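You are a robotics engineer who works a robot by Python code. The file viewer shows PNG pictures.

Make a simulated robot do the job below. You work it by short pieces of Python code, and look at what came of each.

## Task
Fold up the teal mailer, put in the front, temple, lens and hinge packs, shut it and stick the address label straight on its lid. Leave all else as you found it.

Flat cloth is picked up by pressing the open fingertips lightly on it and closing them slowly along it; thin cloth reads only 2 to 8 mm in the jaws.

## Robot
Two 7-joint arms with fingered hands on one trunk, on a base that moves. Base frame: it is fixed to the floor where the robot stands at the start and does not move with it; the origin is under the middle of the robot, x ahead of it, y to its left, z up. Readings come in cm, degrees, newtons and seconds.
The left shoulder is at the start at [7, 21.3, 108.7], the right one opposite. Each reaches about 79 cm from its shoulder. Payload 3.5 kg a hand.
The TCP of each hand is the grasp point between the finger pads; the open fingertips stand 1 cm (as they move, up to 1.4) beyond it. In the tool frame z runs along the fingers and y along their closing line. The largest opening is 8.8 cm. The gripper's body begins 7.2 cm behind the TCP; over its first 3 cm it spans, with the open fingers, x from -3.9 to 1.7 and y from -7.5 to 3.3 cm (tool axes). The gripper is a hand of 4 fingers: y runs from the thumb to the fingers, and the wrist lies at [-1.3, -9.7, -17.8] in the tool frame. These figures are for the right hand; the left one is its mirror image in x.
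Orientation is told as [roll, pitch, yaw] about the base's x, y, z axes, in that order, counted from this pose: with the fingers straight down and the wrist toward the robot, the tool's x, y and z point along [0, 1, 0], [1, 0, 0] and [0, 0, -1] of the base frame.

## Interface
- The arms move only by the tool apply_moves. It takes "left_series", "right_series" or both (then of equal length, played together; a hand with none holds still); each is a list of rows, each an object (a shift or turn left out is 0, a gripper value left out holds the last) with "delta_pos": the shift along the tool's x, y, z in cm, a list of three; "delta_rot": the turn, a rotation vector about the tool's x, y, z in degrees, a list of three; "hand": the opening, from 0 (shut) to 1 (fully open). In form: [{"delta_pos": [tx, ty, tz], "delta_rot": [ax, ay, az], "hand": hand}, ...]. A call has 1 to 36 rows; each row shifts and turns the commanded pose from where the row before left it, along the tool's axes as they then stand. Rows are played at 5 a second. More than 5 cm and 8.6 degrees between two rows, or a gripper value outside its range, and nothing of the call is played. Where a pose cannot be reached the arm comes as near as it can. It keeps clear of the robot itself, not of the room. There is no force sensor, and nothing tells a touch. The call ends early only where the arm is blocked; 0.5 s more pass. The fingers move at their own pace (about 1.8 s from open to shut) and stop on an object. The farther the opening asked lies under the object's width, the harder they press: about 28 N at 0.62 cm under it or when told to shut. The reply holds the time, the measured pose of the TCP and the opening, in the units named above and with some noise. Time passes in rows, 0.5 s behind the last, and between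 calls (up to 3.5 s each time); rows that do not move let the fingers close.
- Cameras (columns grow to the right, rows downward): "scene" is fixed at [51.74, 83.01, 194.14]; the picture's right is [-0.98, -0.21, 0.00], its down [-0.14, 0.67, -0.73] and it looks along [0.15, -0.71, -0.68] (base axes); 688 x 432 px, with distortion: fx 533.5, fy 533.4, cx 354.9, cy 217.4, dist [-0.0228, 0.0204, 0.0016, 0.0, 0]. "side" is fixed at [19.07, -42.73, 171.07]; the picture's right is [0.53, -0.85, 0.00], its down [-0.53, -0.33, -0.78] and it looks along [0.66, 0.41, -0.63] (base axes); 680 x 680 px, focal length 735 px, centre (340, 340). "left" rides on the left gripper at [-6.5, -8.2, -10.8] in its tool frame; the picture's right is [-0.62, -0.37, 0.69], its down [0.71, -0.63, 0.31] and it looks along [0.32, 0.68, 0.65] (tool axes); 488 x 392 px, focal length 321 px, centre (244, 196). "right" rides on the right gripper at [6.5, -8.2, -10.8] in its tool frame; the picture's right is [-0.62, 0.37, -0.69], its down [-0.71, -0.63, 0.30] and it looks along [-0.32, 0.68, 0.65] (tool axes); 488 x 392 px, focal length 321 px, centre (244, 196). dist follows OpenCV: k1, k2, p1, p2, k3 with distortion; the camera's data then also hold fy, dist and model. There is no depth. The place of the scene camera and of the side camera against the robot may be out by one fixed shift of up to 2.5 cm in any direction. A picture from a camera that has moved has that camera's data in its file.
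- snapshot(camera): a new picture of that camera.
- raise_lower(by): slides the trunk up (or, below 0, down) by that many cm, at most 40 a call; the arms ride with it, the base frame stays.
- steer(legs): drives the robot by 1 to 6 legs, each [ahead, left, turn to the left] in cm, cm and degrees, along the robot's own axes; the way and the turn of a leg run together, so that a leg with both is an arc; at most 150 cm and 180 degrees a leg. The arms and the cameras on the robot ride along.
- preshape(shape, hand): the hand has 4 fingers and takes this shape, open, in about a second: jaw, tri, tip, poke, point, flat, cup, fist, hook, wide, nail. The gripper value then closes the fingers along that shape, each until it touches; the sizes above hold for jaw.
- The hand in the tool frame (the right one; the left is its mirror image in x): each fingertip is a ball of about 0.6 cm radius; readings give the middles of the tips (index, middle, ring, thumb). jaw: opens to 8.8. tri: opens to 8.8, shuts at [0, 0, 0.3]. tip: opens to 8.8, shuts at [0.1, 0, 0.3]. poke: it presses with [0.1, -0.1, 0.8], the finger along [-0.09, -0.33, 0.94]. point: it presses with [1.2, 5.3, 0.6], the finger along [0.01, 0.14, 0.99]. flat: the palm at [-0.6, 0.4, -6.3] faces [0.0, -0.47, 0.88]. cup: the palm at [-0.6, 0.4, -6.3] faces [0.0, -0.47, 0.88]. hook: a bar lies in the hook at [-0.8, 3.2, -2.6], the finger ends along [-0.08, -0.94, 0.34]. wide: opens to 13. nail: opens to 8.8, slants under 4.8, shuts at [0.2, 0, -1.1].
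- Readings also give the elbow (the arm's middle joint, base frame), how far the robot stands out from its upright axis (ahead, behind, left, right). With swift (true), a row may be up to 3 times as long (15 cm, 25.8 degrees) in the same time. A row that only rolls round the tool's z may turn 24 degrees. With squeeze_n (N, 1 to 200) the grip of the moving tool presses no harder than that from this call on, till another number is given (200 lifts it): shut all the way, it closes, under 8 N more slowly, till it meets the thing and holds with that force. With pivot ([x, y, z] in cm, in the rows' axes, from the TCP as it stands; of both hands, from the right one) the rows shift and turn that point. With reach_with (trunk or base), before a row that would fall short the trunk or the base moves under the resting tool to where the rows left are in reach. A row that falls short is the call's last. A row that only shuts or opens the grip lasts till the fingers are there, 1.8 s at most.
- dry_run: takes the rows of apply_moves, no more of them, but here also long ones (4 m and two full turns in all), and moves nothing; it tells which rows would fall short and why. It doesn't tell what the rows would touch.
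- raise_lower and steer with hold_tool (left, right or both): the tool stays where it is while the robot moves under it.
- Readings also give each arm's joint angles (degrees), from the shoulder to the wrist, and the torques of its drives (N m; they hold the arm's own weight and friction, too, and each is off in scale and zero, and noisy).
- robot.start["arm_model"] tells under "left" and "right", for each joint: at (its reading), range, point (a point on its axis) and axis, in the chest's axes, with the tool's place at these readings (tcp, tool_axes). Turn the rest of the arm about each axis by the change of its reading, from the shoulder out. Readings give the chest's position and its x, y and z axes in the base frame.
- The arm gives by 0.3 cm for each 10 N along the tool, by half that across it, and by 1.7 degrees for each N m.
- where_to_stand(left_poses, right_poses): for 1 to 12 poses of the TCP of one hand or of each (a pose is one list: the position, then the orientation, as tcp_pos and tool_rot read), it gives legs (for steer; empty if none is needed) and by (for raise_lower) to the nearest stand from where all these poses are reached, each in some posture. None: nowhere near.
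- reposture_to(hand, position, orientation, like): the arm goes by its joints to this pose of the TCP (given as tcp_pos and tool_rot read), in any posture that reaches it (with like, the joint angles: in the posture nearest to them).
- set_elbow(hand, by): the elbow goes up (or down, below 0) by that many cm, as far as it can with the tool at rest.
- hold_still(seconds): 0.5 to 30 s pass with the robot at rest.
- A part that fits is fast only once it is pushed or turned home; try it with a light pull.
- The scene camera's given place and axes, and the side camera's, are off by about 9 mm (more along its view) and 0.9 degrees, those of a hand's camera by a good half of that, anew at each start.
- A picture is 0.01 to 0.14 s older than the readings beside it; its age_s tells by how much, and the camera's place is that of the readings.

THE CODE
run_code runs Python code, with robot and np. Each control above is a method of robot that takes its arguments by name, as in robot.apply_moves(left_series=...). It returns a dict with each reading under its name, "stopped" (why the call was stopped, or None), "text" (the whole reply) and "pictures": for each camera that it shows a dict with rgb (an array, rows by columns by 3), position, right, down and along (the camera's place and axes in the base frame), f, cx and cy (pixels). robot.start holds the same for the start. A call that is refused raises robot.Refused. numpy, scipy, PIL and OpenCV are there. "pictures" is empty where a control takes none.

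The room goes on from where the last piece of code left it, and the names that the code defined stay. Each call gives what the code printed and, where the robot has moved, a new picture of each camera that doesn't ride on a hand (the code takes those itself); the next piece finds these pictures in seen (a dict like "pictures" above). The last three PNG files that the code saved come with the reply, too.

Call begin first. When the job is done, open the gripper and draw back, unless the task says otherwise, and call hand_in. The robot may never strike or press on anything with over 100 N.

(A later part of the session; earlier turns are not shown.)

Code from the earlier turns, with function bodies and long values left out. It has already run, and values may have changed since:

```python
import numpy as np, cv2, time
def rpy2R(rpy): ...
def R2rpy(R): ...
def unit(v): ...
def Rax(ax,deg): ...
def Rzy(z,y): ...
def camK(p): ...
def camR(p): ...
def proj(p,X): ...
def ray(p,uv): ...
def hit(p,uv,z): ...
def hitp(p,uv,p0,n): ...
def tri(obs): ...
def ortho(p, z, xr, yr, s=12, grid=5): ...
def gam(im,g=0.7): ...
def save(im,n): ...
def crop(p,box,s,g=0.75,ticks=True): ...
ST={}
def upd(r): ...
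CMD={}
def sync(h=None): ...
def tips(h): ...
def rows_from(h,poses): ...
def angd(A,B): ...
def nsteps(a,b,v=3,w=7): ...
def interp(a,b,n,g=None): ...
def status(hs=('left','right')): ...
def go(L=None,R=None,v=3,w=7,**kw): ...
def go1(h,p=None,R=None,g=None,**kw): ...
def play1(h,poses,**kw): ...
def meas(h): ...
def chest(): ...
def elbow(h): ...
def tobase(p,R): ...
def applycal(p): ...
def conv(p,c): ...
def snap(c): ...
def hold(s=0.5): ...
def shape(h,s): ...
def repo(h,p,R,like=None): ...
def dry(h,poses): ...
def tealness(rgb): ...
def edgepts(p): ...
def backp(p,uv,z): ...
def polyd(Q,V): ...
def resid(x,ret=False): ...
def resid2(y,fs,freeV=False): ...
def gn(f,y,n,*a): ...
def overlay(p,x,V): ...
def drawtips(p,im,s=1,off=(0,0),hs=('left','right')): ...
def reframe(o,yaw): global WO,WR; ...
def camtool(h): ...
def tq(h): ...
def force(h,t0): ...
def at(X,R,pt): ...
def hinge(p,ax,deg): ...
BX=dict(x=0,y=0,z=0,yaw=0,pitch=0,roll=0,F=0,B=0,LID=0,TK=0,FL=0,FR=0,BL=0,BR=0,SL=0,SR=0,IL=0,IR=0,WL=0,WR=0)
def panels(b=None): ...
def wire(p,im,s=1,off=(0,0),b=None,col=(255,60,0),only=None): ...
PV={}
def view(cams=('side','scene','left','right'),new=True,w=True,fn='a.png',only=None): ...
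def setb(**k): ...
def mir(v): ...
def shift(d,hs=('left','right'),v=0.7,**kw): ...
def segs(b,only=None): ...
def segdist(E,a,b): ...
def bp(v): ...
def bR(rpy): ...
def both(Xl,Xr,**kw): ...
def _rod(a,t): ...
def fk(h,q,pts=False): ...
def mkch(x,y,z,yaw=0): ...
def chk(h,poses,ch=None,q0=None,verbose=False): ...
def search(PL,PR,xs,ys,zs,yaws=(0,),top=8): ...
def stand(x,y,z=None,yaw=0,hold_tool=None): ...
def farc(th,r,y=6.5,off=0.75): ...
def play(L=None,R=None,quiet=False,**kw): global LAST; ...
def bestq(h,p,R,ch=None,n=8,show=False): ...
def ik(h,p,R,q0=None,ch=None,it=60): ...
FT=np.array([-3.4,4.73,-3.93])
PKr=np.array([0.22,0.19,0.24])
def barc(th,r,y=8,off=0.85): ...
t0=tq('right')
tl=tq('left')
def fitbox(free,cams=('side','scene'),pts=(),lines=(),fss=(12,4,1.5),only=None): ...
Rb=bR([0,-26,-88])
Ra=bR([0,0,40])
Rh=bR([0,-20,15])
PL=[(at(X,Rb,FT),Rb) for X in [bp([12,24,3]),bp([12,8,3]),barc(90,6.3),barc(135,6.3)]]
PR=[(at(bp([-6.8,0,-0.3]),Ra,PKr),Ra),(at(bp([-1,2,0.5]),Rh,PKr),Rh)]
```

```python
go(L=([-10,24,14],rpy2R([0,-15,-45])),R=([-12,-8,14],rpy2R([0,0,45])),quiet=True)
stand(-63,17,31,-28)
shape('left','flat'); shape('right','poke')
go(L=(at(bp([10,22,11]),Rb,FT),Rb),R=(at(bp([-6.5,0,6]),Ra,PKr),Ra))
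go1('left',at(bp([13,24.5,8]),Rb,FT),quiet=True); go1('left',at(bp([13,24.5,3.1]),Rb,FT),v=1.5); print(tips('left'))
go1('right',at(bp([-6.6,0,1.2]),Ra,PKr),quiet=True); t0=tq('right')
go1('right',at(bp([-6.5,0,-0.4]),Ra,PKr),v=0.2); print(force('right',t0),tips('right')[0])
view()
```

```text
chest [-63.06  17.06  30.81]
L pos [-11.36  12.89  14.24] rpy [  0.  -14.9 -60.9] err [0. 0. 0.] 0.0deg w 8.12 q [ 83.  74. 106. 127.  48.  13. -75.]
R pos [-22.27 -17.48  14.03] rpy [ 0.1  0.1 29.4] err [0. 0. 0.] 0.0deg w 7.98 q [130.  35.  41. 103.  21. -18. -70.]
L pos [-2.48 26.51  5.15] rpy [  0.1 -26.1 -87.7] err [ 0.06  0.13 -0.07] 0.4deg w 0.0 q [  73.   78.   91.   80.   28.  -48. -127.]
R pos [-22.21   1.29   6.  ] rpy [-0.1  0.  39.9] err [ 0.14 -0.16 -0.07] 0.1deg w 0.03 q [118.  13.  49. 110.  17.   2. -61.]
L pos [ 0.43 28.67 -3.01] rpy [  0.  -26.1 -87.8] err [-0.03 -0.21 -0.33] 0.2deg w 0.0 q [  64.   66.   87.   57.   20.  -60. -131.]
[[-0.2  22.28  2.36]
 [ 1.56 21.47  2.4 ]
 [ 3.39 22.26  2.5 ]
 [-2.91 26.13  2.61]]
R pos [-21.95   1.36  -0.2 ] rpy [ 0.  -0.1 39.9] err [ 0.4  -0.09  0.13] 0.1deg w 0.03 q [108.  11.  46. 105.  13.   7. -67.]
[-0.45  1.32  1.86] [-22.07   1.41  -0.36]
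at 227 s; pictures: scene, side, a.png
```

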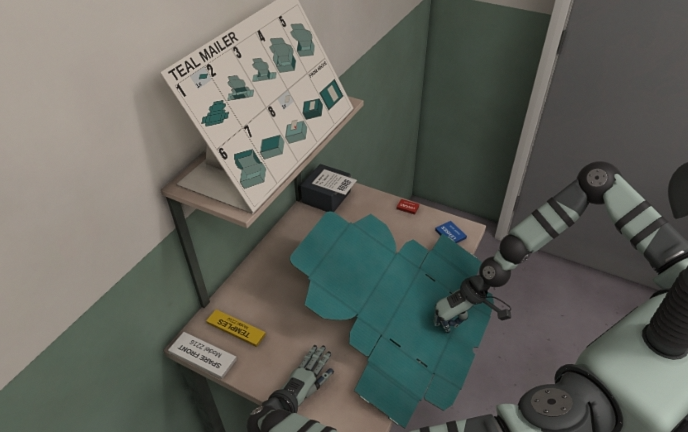

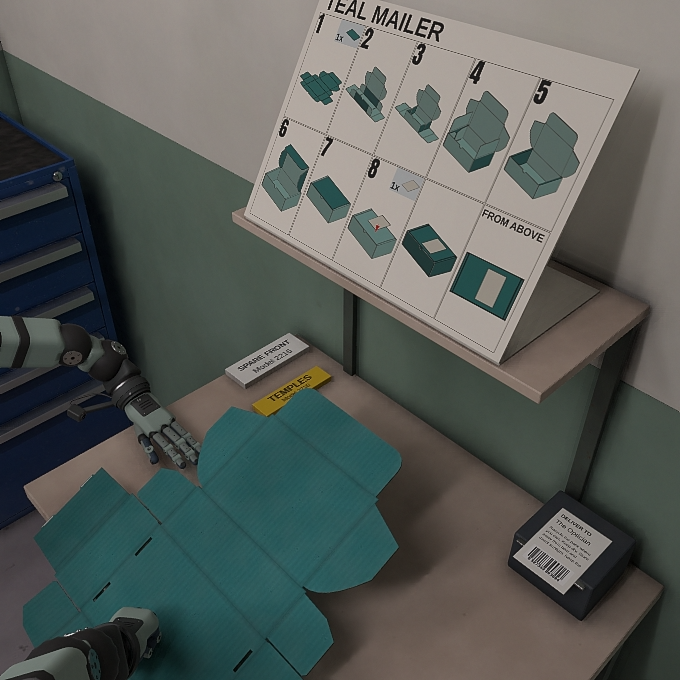

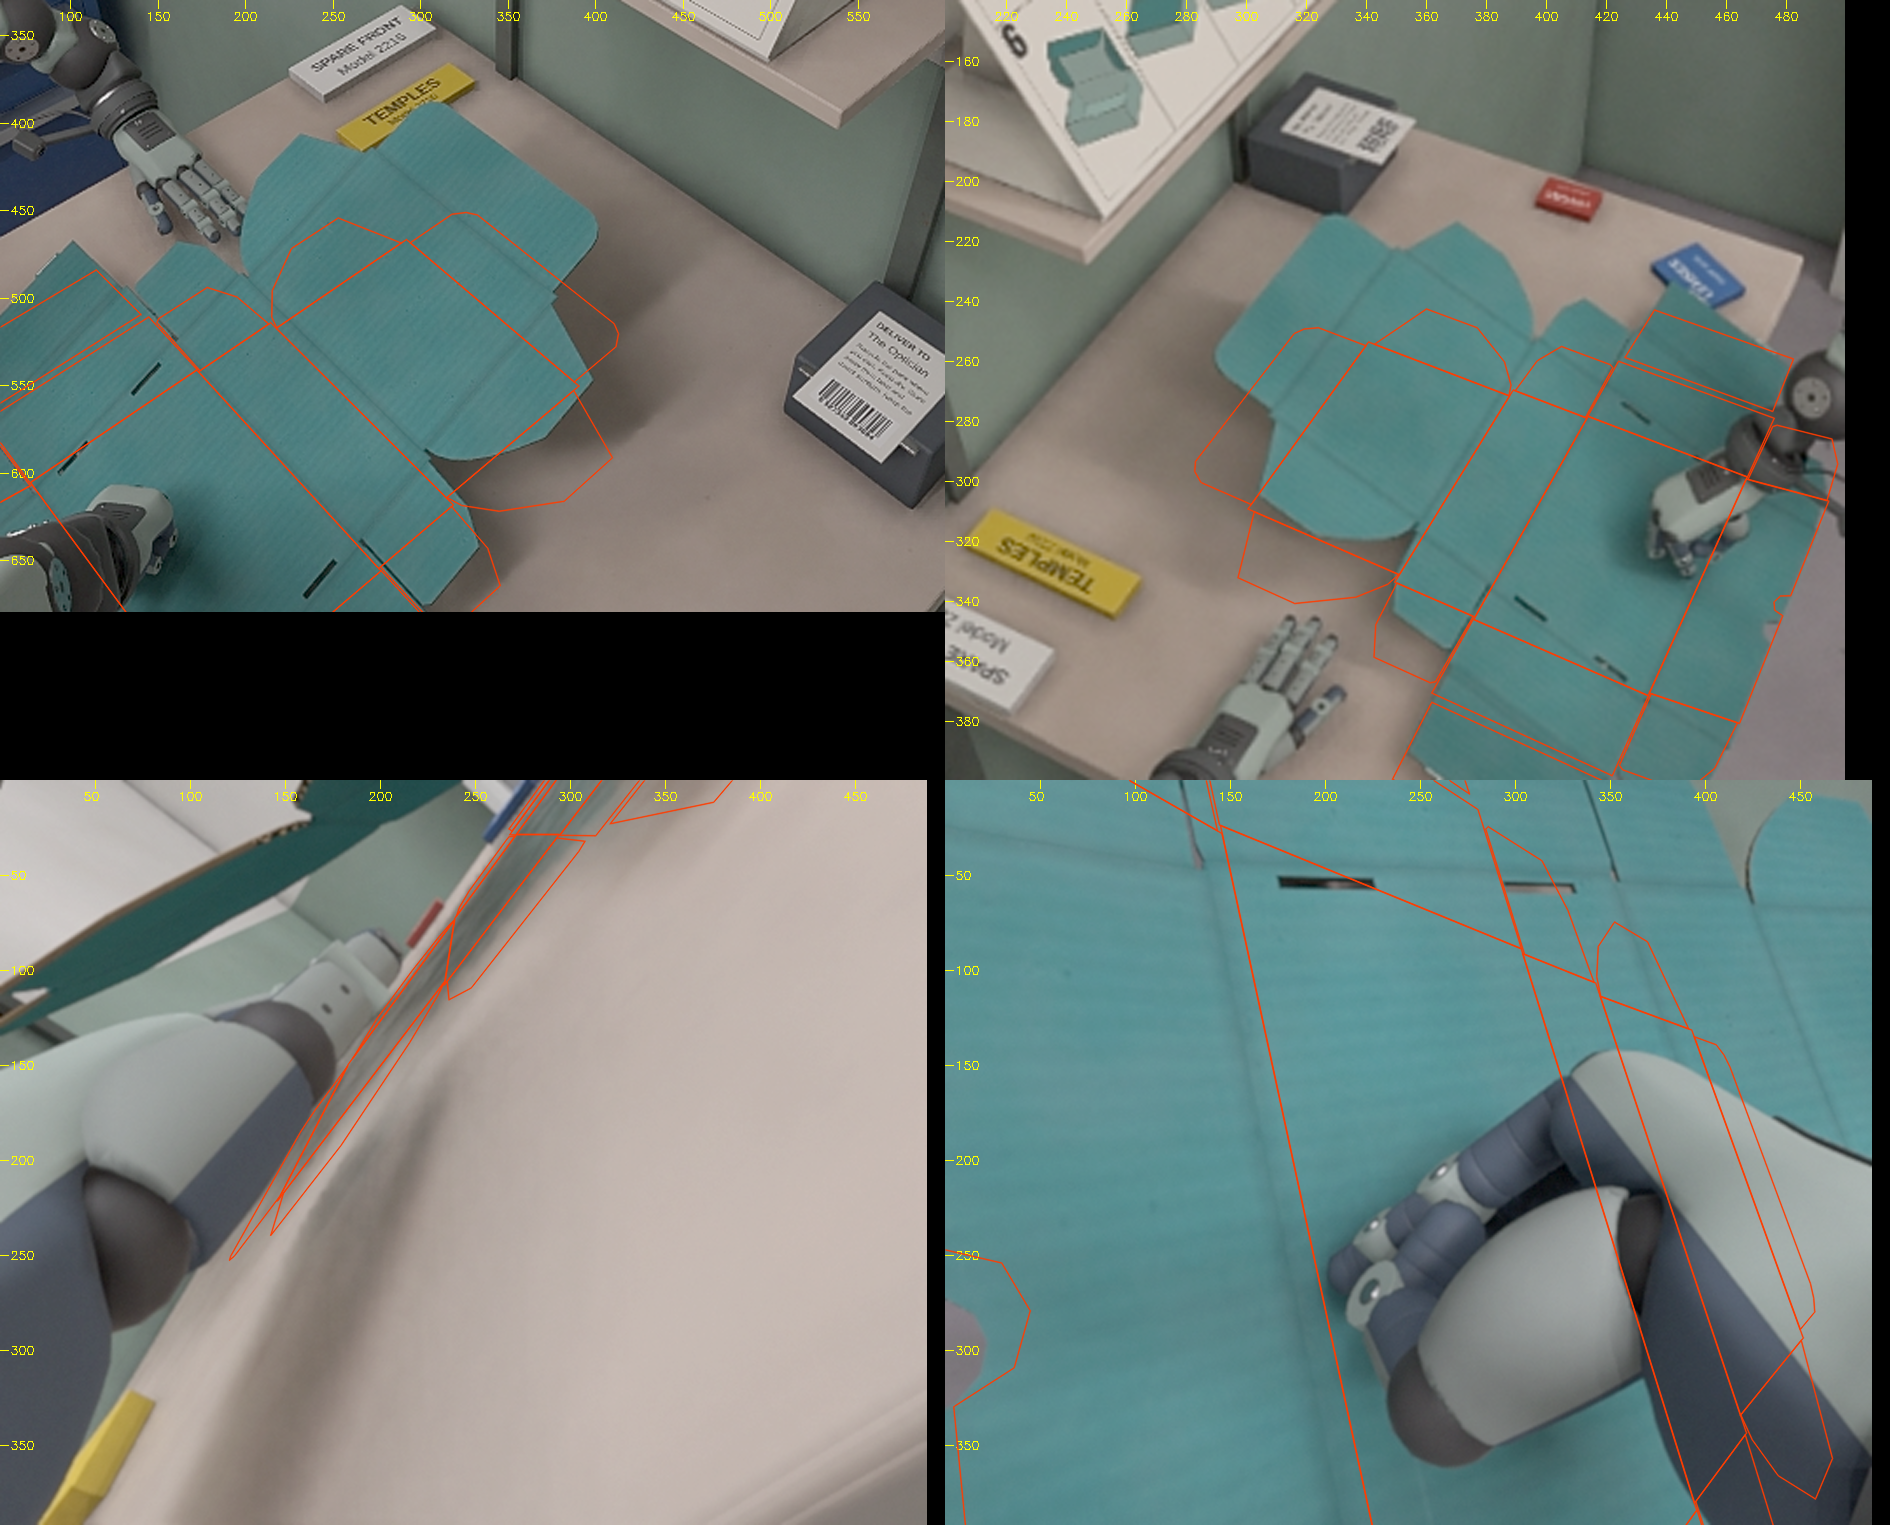

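```python
BX0=dict(BX)
setb(pitch=-21,z=1.4,x=-16.1); fitbox(['x','y','z','yaw','pitch','B'],('side','scene'))
Q=panels()['B'][1]; print(Q, panels()['LID'][1])
BX.update(BX0)
go1('left',at(bp([13,7,3.2]),Rb,FT),v=1.5)
go1('right',at(bp([-6.5,0,1.5]),Ra,PKr),v=0.3,quiet=True)
go1('right',at(bp([-4,1,6]),Ra,PKr),quiet=True)
go1('right',at(bp([3,3,5]),Rh,PKr),Rh); t0=tq('right')
go1('right',at(bp([3,3,0.0]),Rh,PKr),v=0.4); print(force('right',t0),tips('right')[0],ST['right_fingertips'][0])
setb(B=35); view()
```

```text
{'x': -16.48, 'y': 1.81, 'z': 1.85, 'yaw': -0.25, 'pitch': -24.9, 'B': -1.25} rms 0.65
[[-9.77 -9.82  4.87]
 [-9.67 13.38  4.87]
 [-3.03 13.35  7.78]
 [-3.13 -9.85  7.78]] [[-3.13 -9.05  7.78]
 [-3.03 12.55  7.78]
 [10.25 12.49 13.59]
 [10.15 -9.11 13.59]]
L pos [ 0.55 11.31 -2.8 ] rpy [  0.1 -26.  -87.7] err [ 0.09 -0.07 -0.22] 0.4deg w 0.0 q [  64.   50.   95.   61.   22.  -39. -126.]
R pos [-12.79   4.27   5.09] rpy [  0.1 -19.9  14.9] err [ 0.26 -0.19  0.1 ] 0.1deg w 0.03 q [105.   6.  53. 102.  13.  35. -49.]
R pos [-12.55   4.43   0.8 ] rpy [  0.4 -20.7  14.9] err [ 0.49 -0.03  0.81] 0.8deg w 0.03 q [ 98.   4.  49.  97.   5.  37. -55.]
[-5.42 -2.89 18.82] [-12.57   4.59   0.64] [0.15, -0.04, 0.16]
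at 237 s; pictures: scene, side, a.png
```

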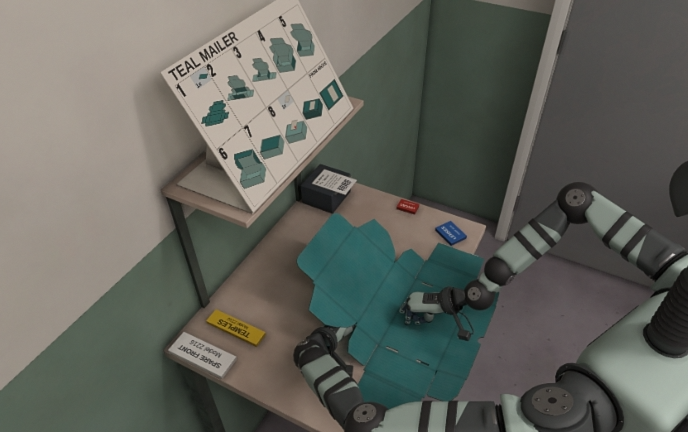

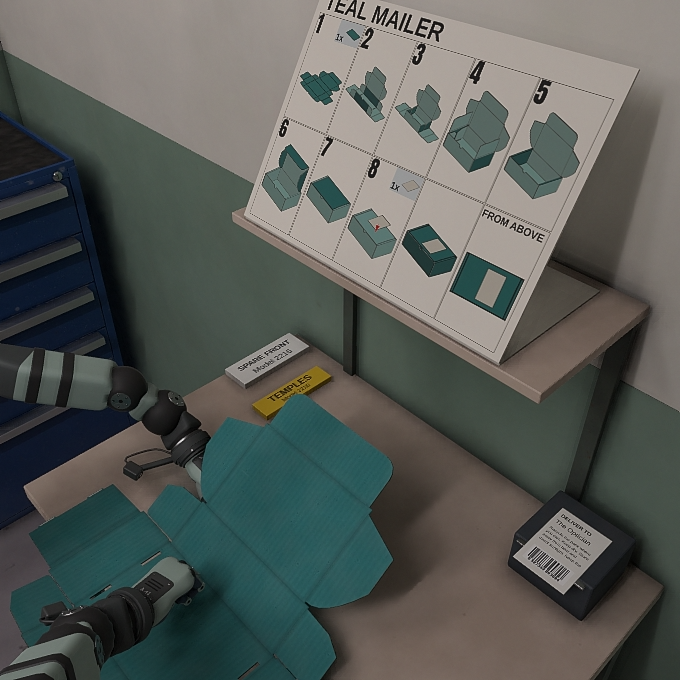

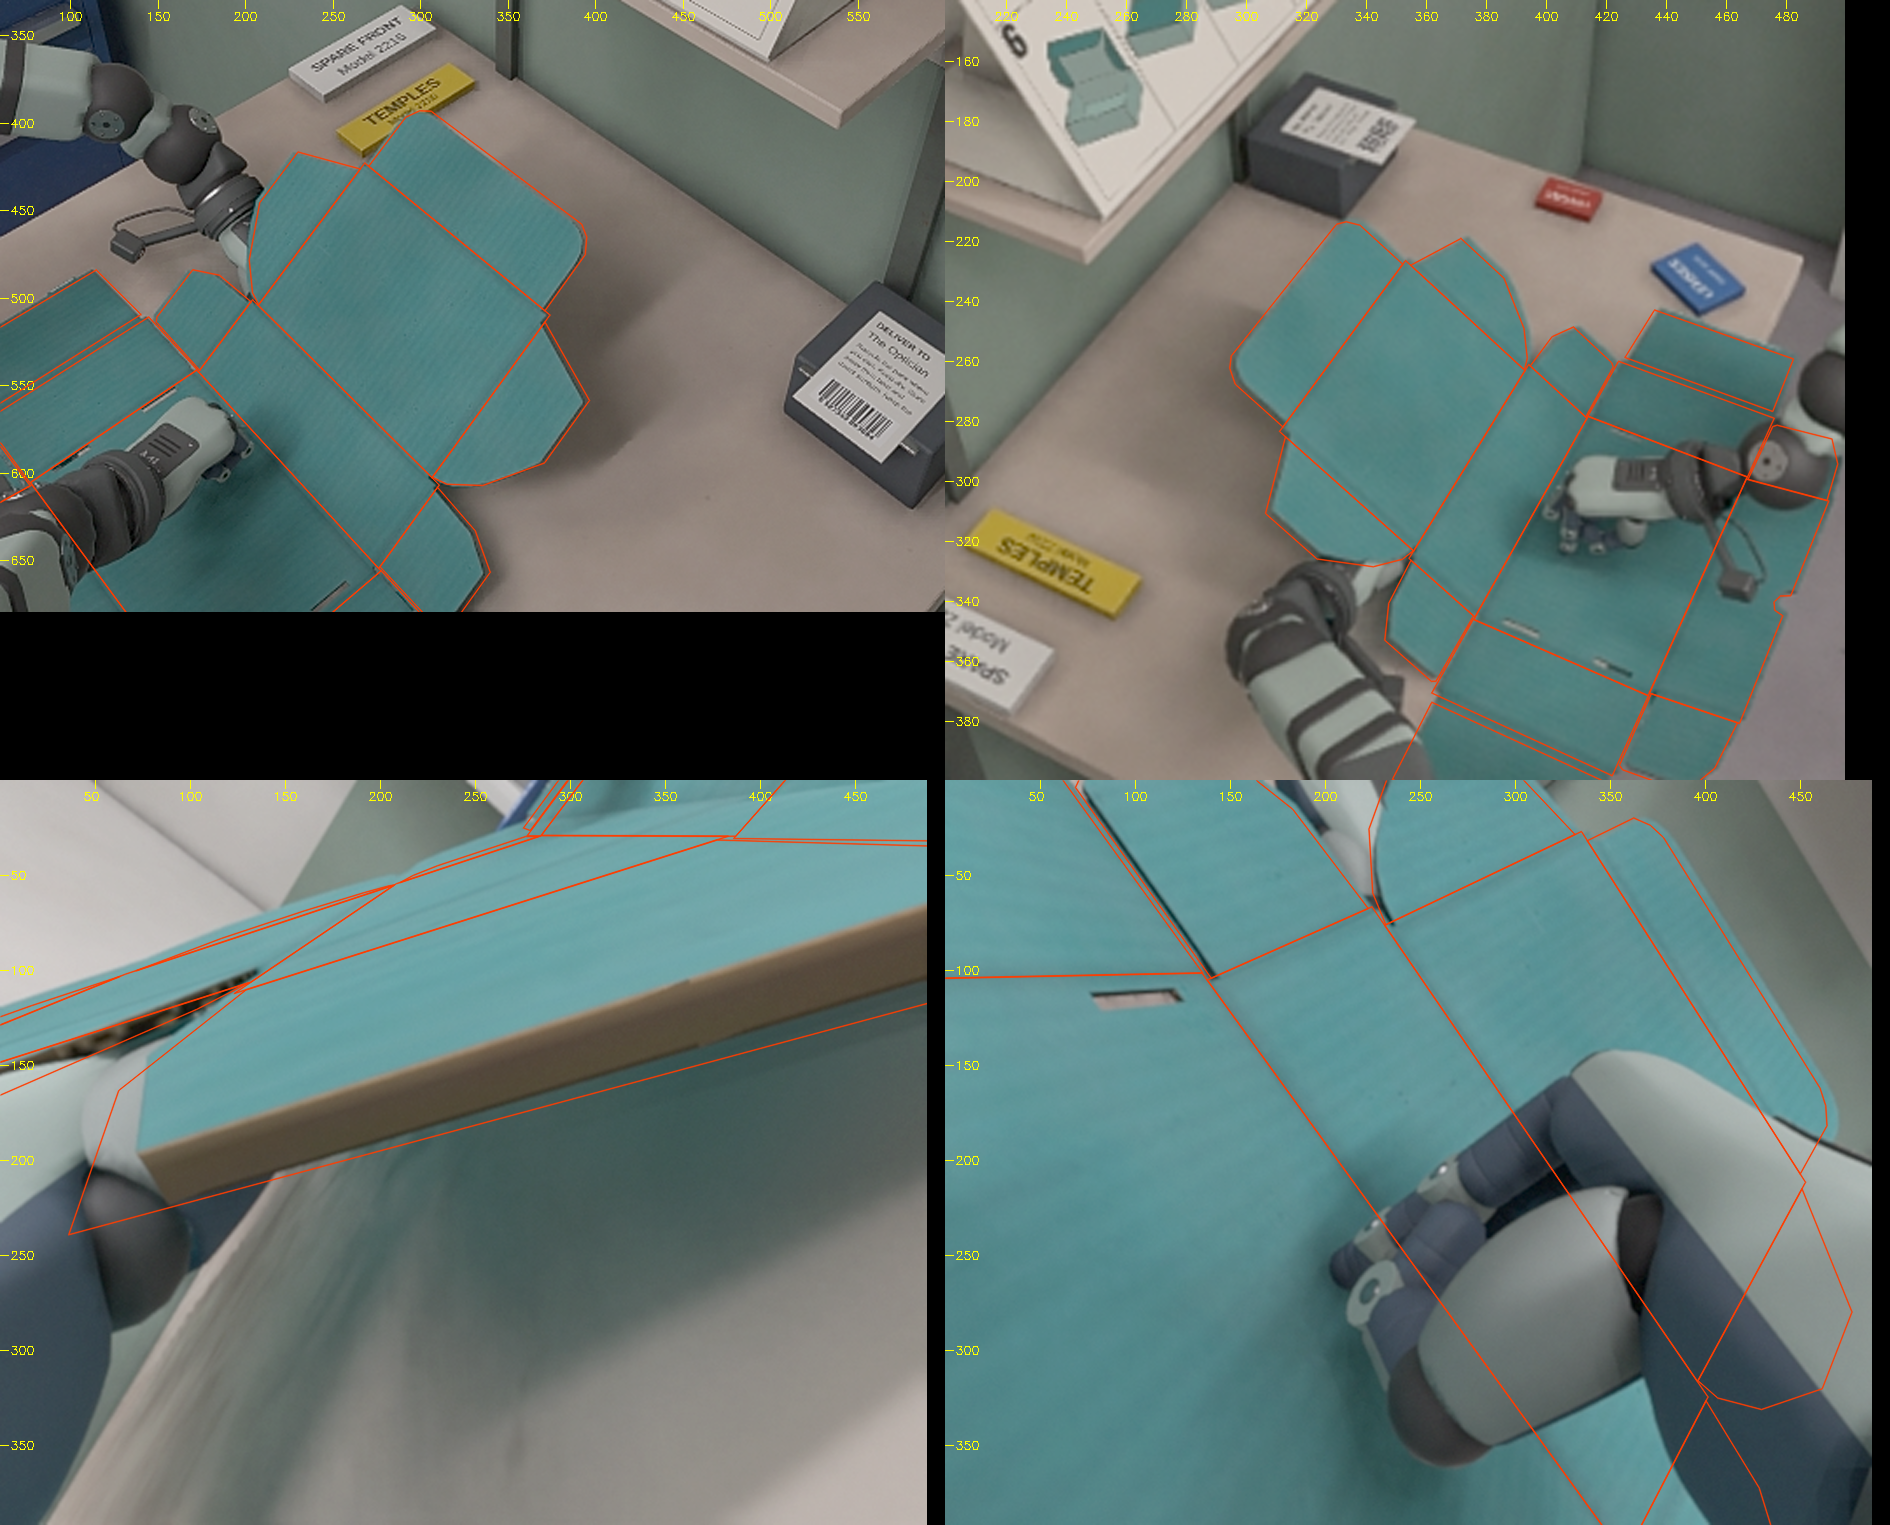

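```python
play1('left',[(at(barc(th,6.3,8.2),Rb,FT),Rb) for th in np.arange(38,101,4)]); print(force('right',t0),ST['left_fingertips'][3])
setb(B=98); view(fn='b.png'); fitbox(['x','y','yaw','B','LID'],('side','scene')); view(new=False,fn='b.png')
```

```text
L pos [-4.98 12.51  0.6 ] rpy [ -0.2 -25.9 -87.8] err [ 0.14 -0.07  0.14] 0.2deg w 0.0 q [  62.   63.  100.   86.   23.  -29. -122.]
[-8.43 -2.12 17.24] [-3.22, 4.71, -4.01]
{'x': -16.18, 'y': 1.95, 'yaw': -0.23, 'B': 108.03, 'LID': -22.3} rms 0.77
at 241 s; pictures: scene, side, b.png
```

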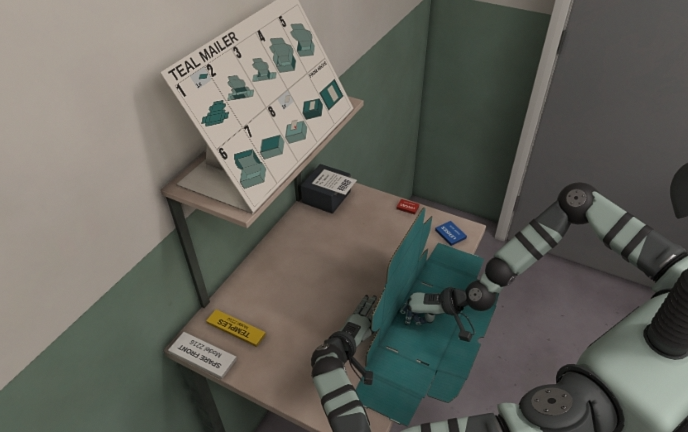

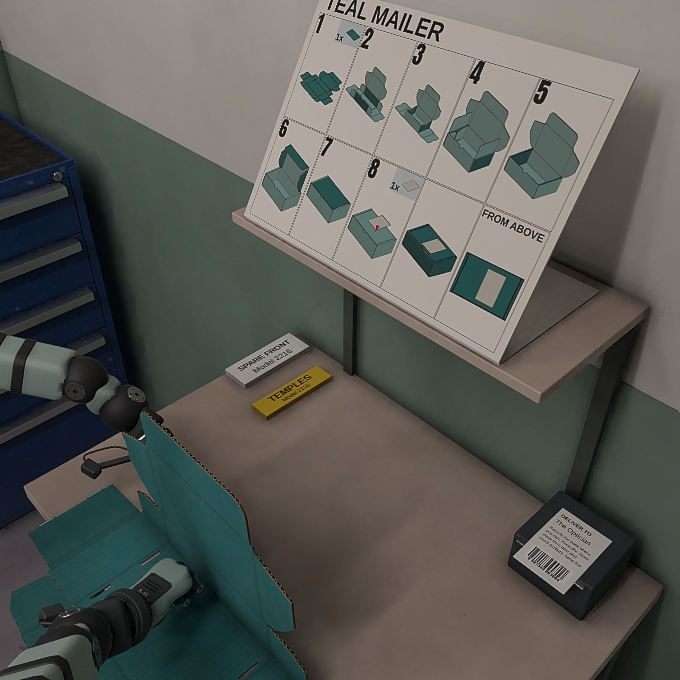

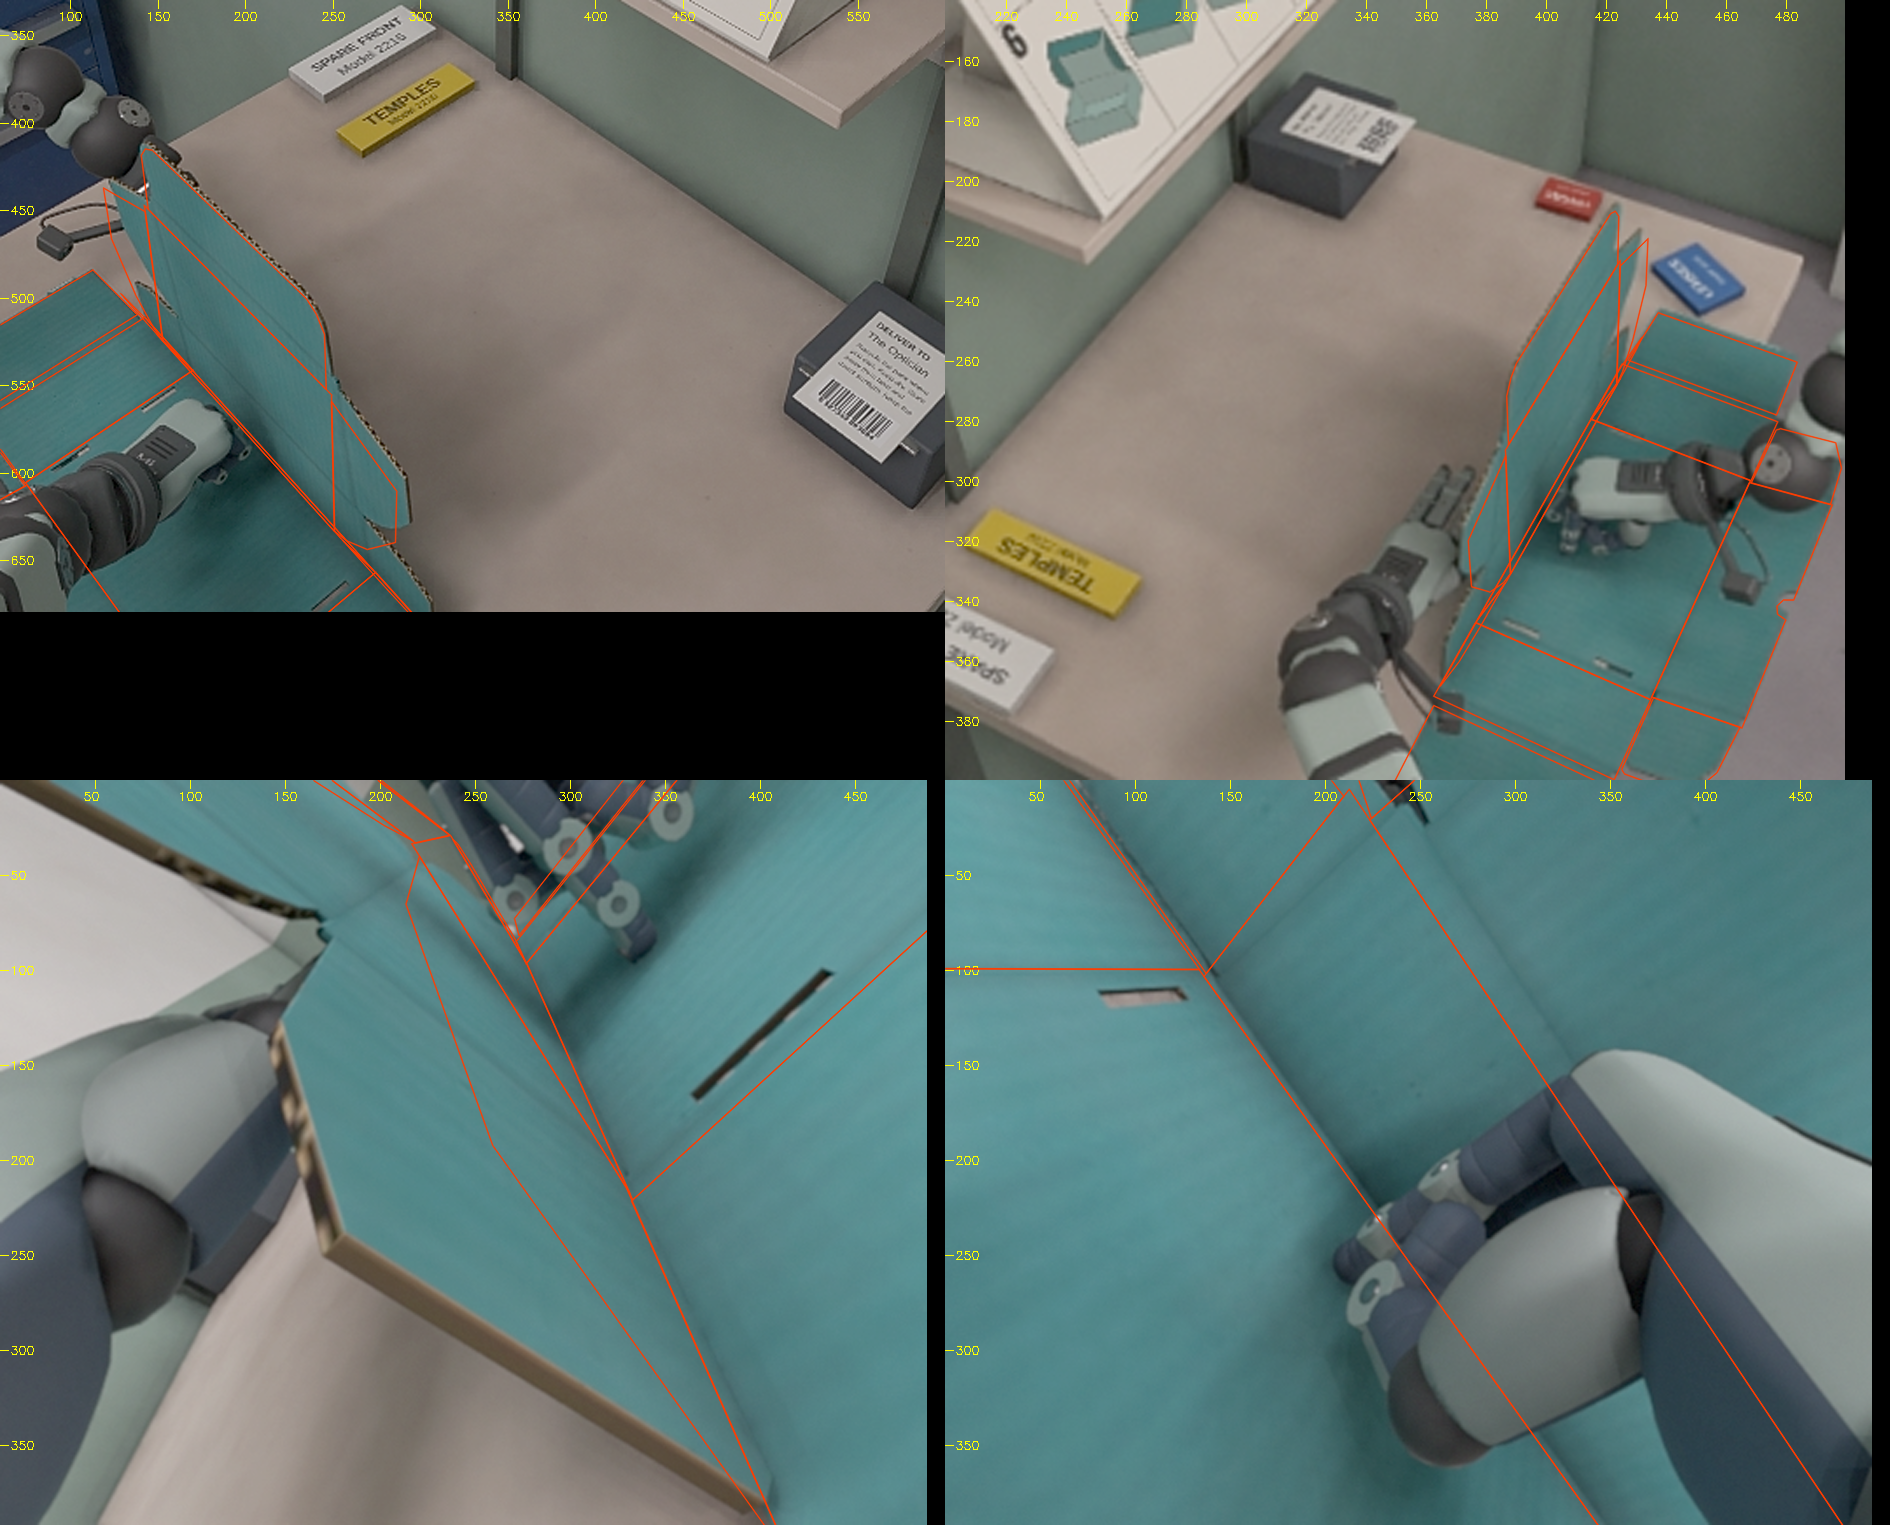

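```python
setb(B=92,LID=0); fitbox(['x','y','yaw','B'],('side','scene'),fss=(4,1.5))
play1('left',[(at(barc(th,6.3,8.2),Rb,FT),Rb) for th in np.arange(94,40,-4)]); hold(1)
setb(B=60); view(); fitbox(['B'],('side','scene'),fss=(20,8,3,1.5)); view(new=False)
```

```text
{'x': -16.19, 'y': 1.99, 'yaw': -0.12, 'B': 91.72} rms 0.76
L pos [-0.04 12.78 -2.42] rpy [ -0.1 -26.1 -88.2] err [ 0.12 -0.03 -0.11] 0.3deg w 0.0 q [  64.   53.   95.   64.   23.  -40. -126.]
{'B': 50.73} rms 0.64
at 245 s; pictures: scene, side, a.png
```

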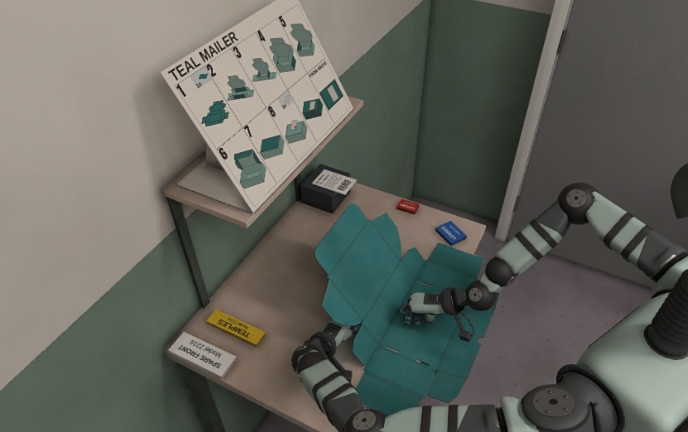

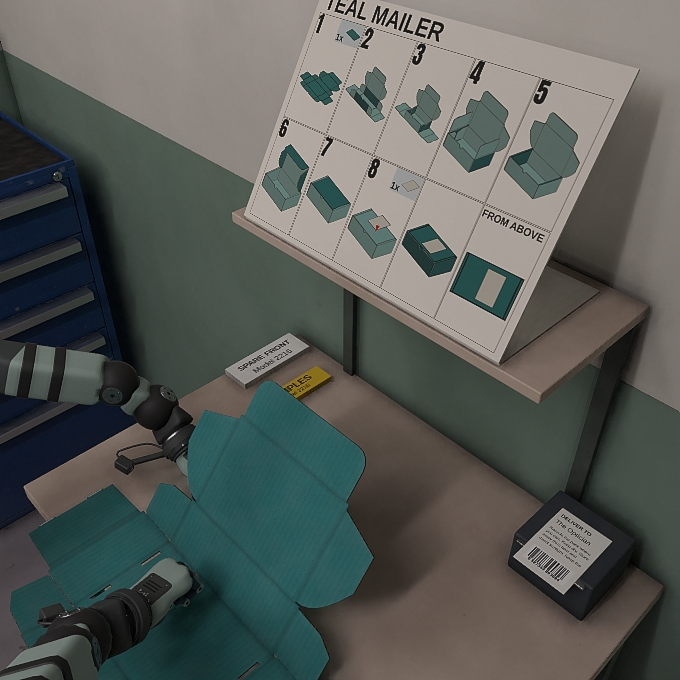

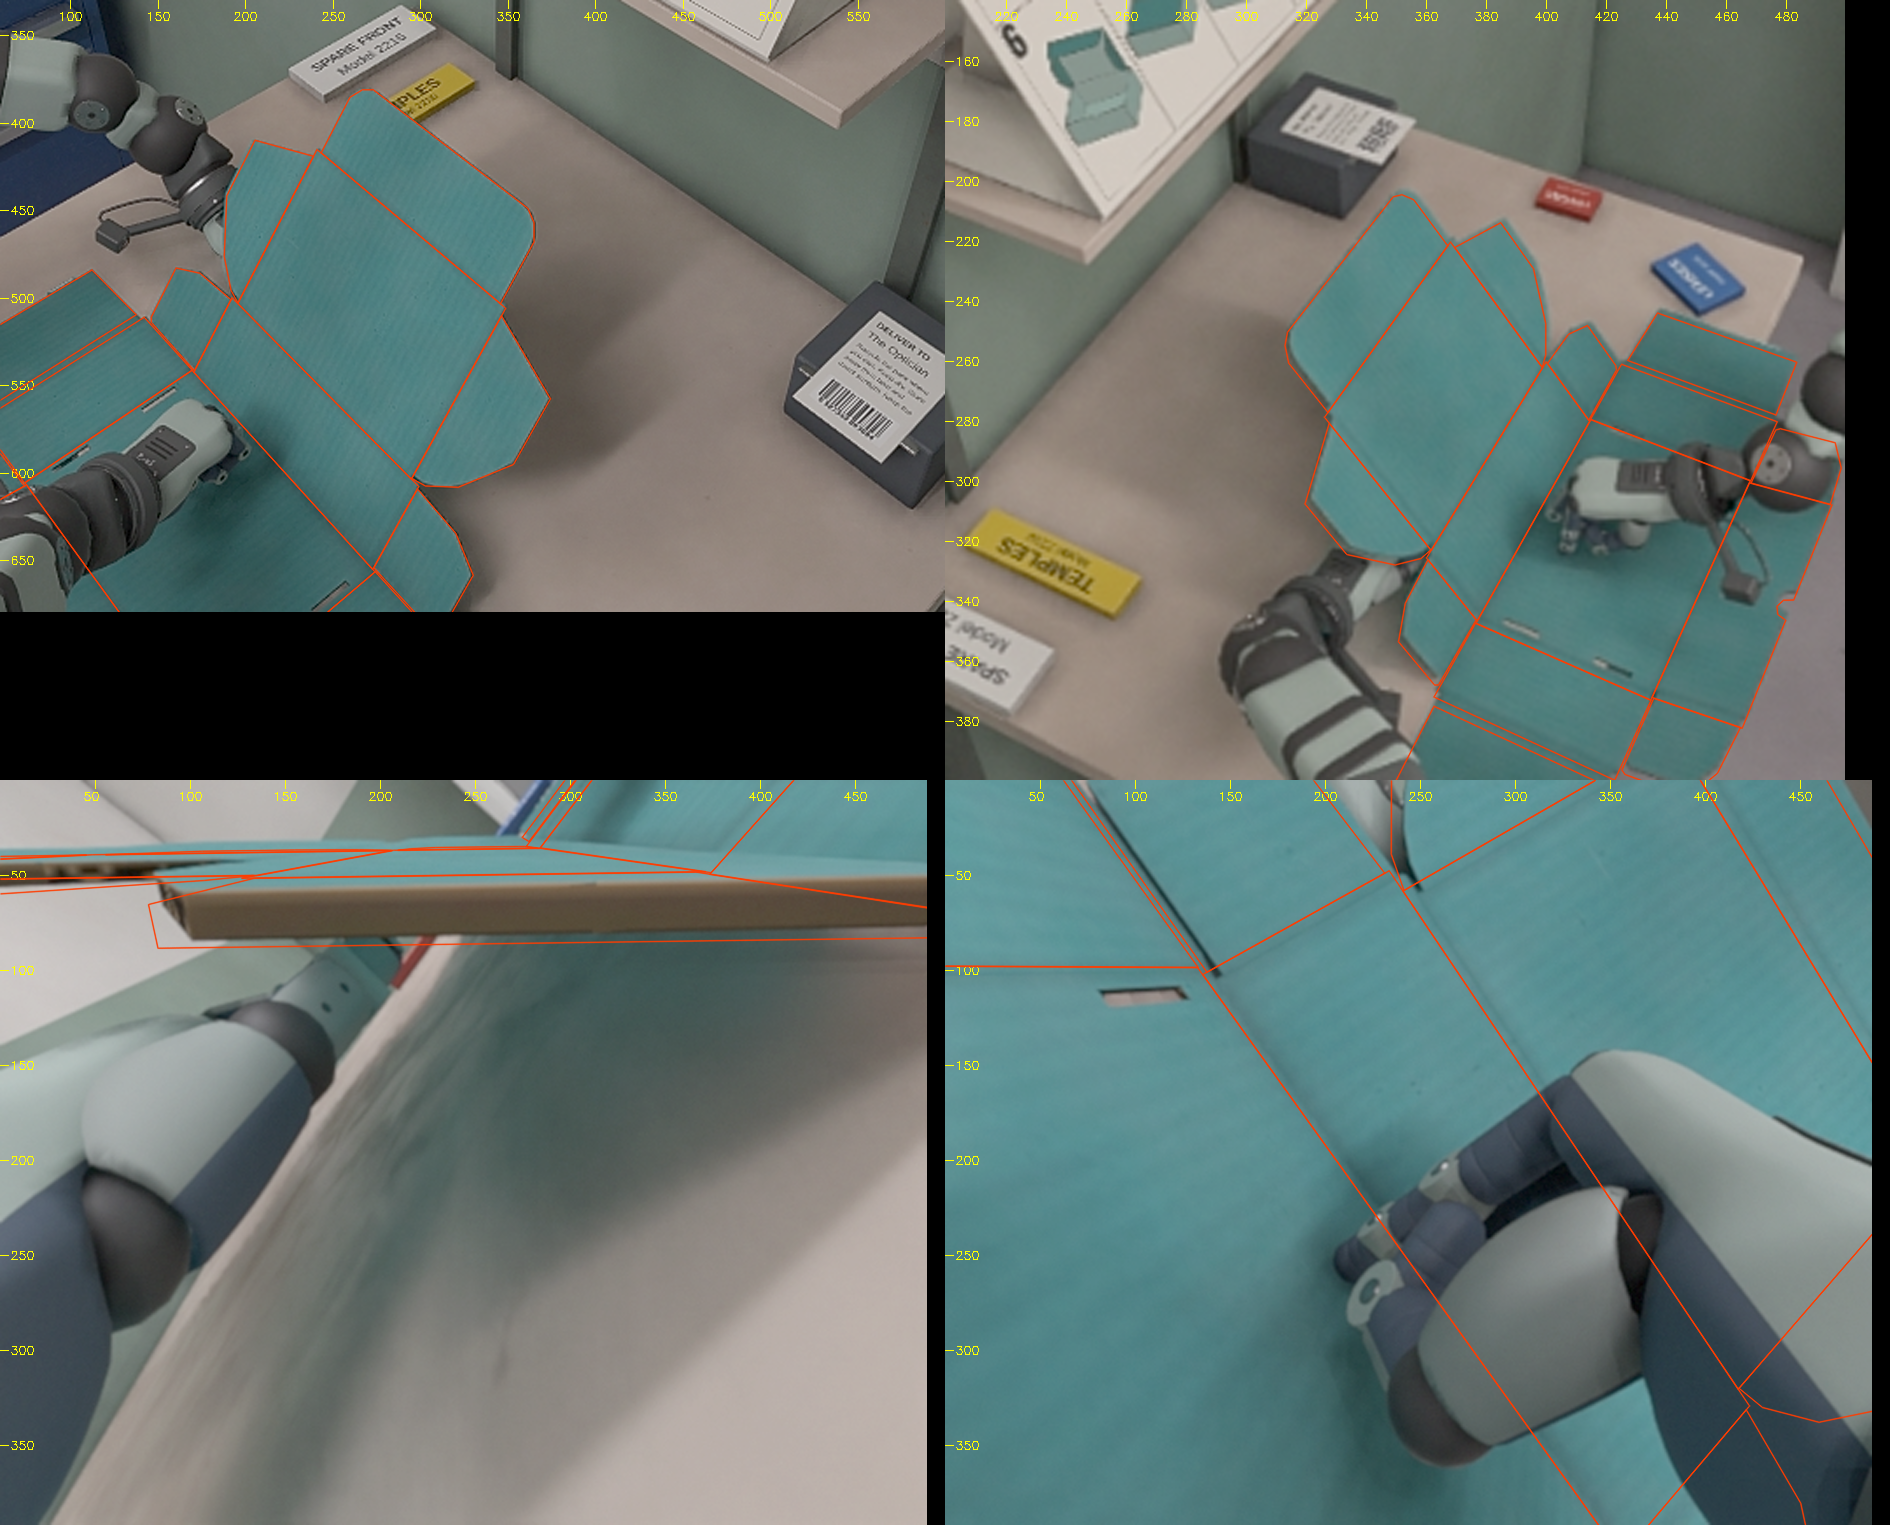

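```python
go1('right',at(bp([3,3,2]),Rh,PKr),v=0.7,quiet=True)
Rh=bR([0,-24,15])
go1('right',at(bp([-1.3,3,2]),Rh,PKr),Rh,quiet=True); t0=tq('right')
go1('right',at(bp([-1.3,3,-0.2]),Rh,PKr),v=0.5); print(force('right',t0),tips('right')[0],ST['right_fingertips'][0])
play1('left',[(at(barc(th,6.3,8.2),Rb,FT),Rb) for th in np.arange(46,139,4)]); print(force('right',t0),ST['left_fingertips'][3])
setb(B=130); view(fn='b.png')
play1('left',[(at(barc(th,6.3,8.2),Rb,FT),Rb) for th in np.arange(134,55,-4)]); hold(1)
setb(B=80); view(); fitbox(['x','y','yaw','B'],('side','scene'),fss=(20,8,3,1.5)); view(new=False)
```

```text
R pos [-17.51   4.65   0.69] rpy [  0.4 -25.   14.6] err [ 0.18 -0.06  0.92] 1.1deg w 0.03 q [ 99.   6.  43. 109.  -9.  49. -62.]
[-2.26 -2.46 17.73] [-17.33   4.88   0.49] [0.17, 0.12, 0.28]
L pos [-9.14 12.7  -0.76] rpy [ -0.6 -26.4 -87.6] err [ 0.39 -0.13  0.29] 0.7deg w 0.0 q [  57.   68.   99.   96.   17.  -24. -120.]
[-2.61 -1.32 14.86] [-3.23, 4.85, -4.08]
L pos [-1.16 12.87 -1.03] rpy [  0.1 -26.  -88.1] err [ 0.19  0.06 -0.03] 0.1deg w 0.0 q [  66.   57.   95.   71.   22.  -37. -124.]
{'x': -16.09, 'y': 1.99, 'yaw': -0.25, 'B': 87.13} rms 0.81
at 259 s; pictures: scene, side, b.png, a.png
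```

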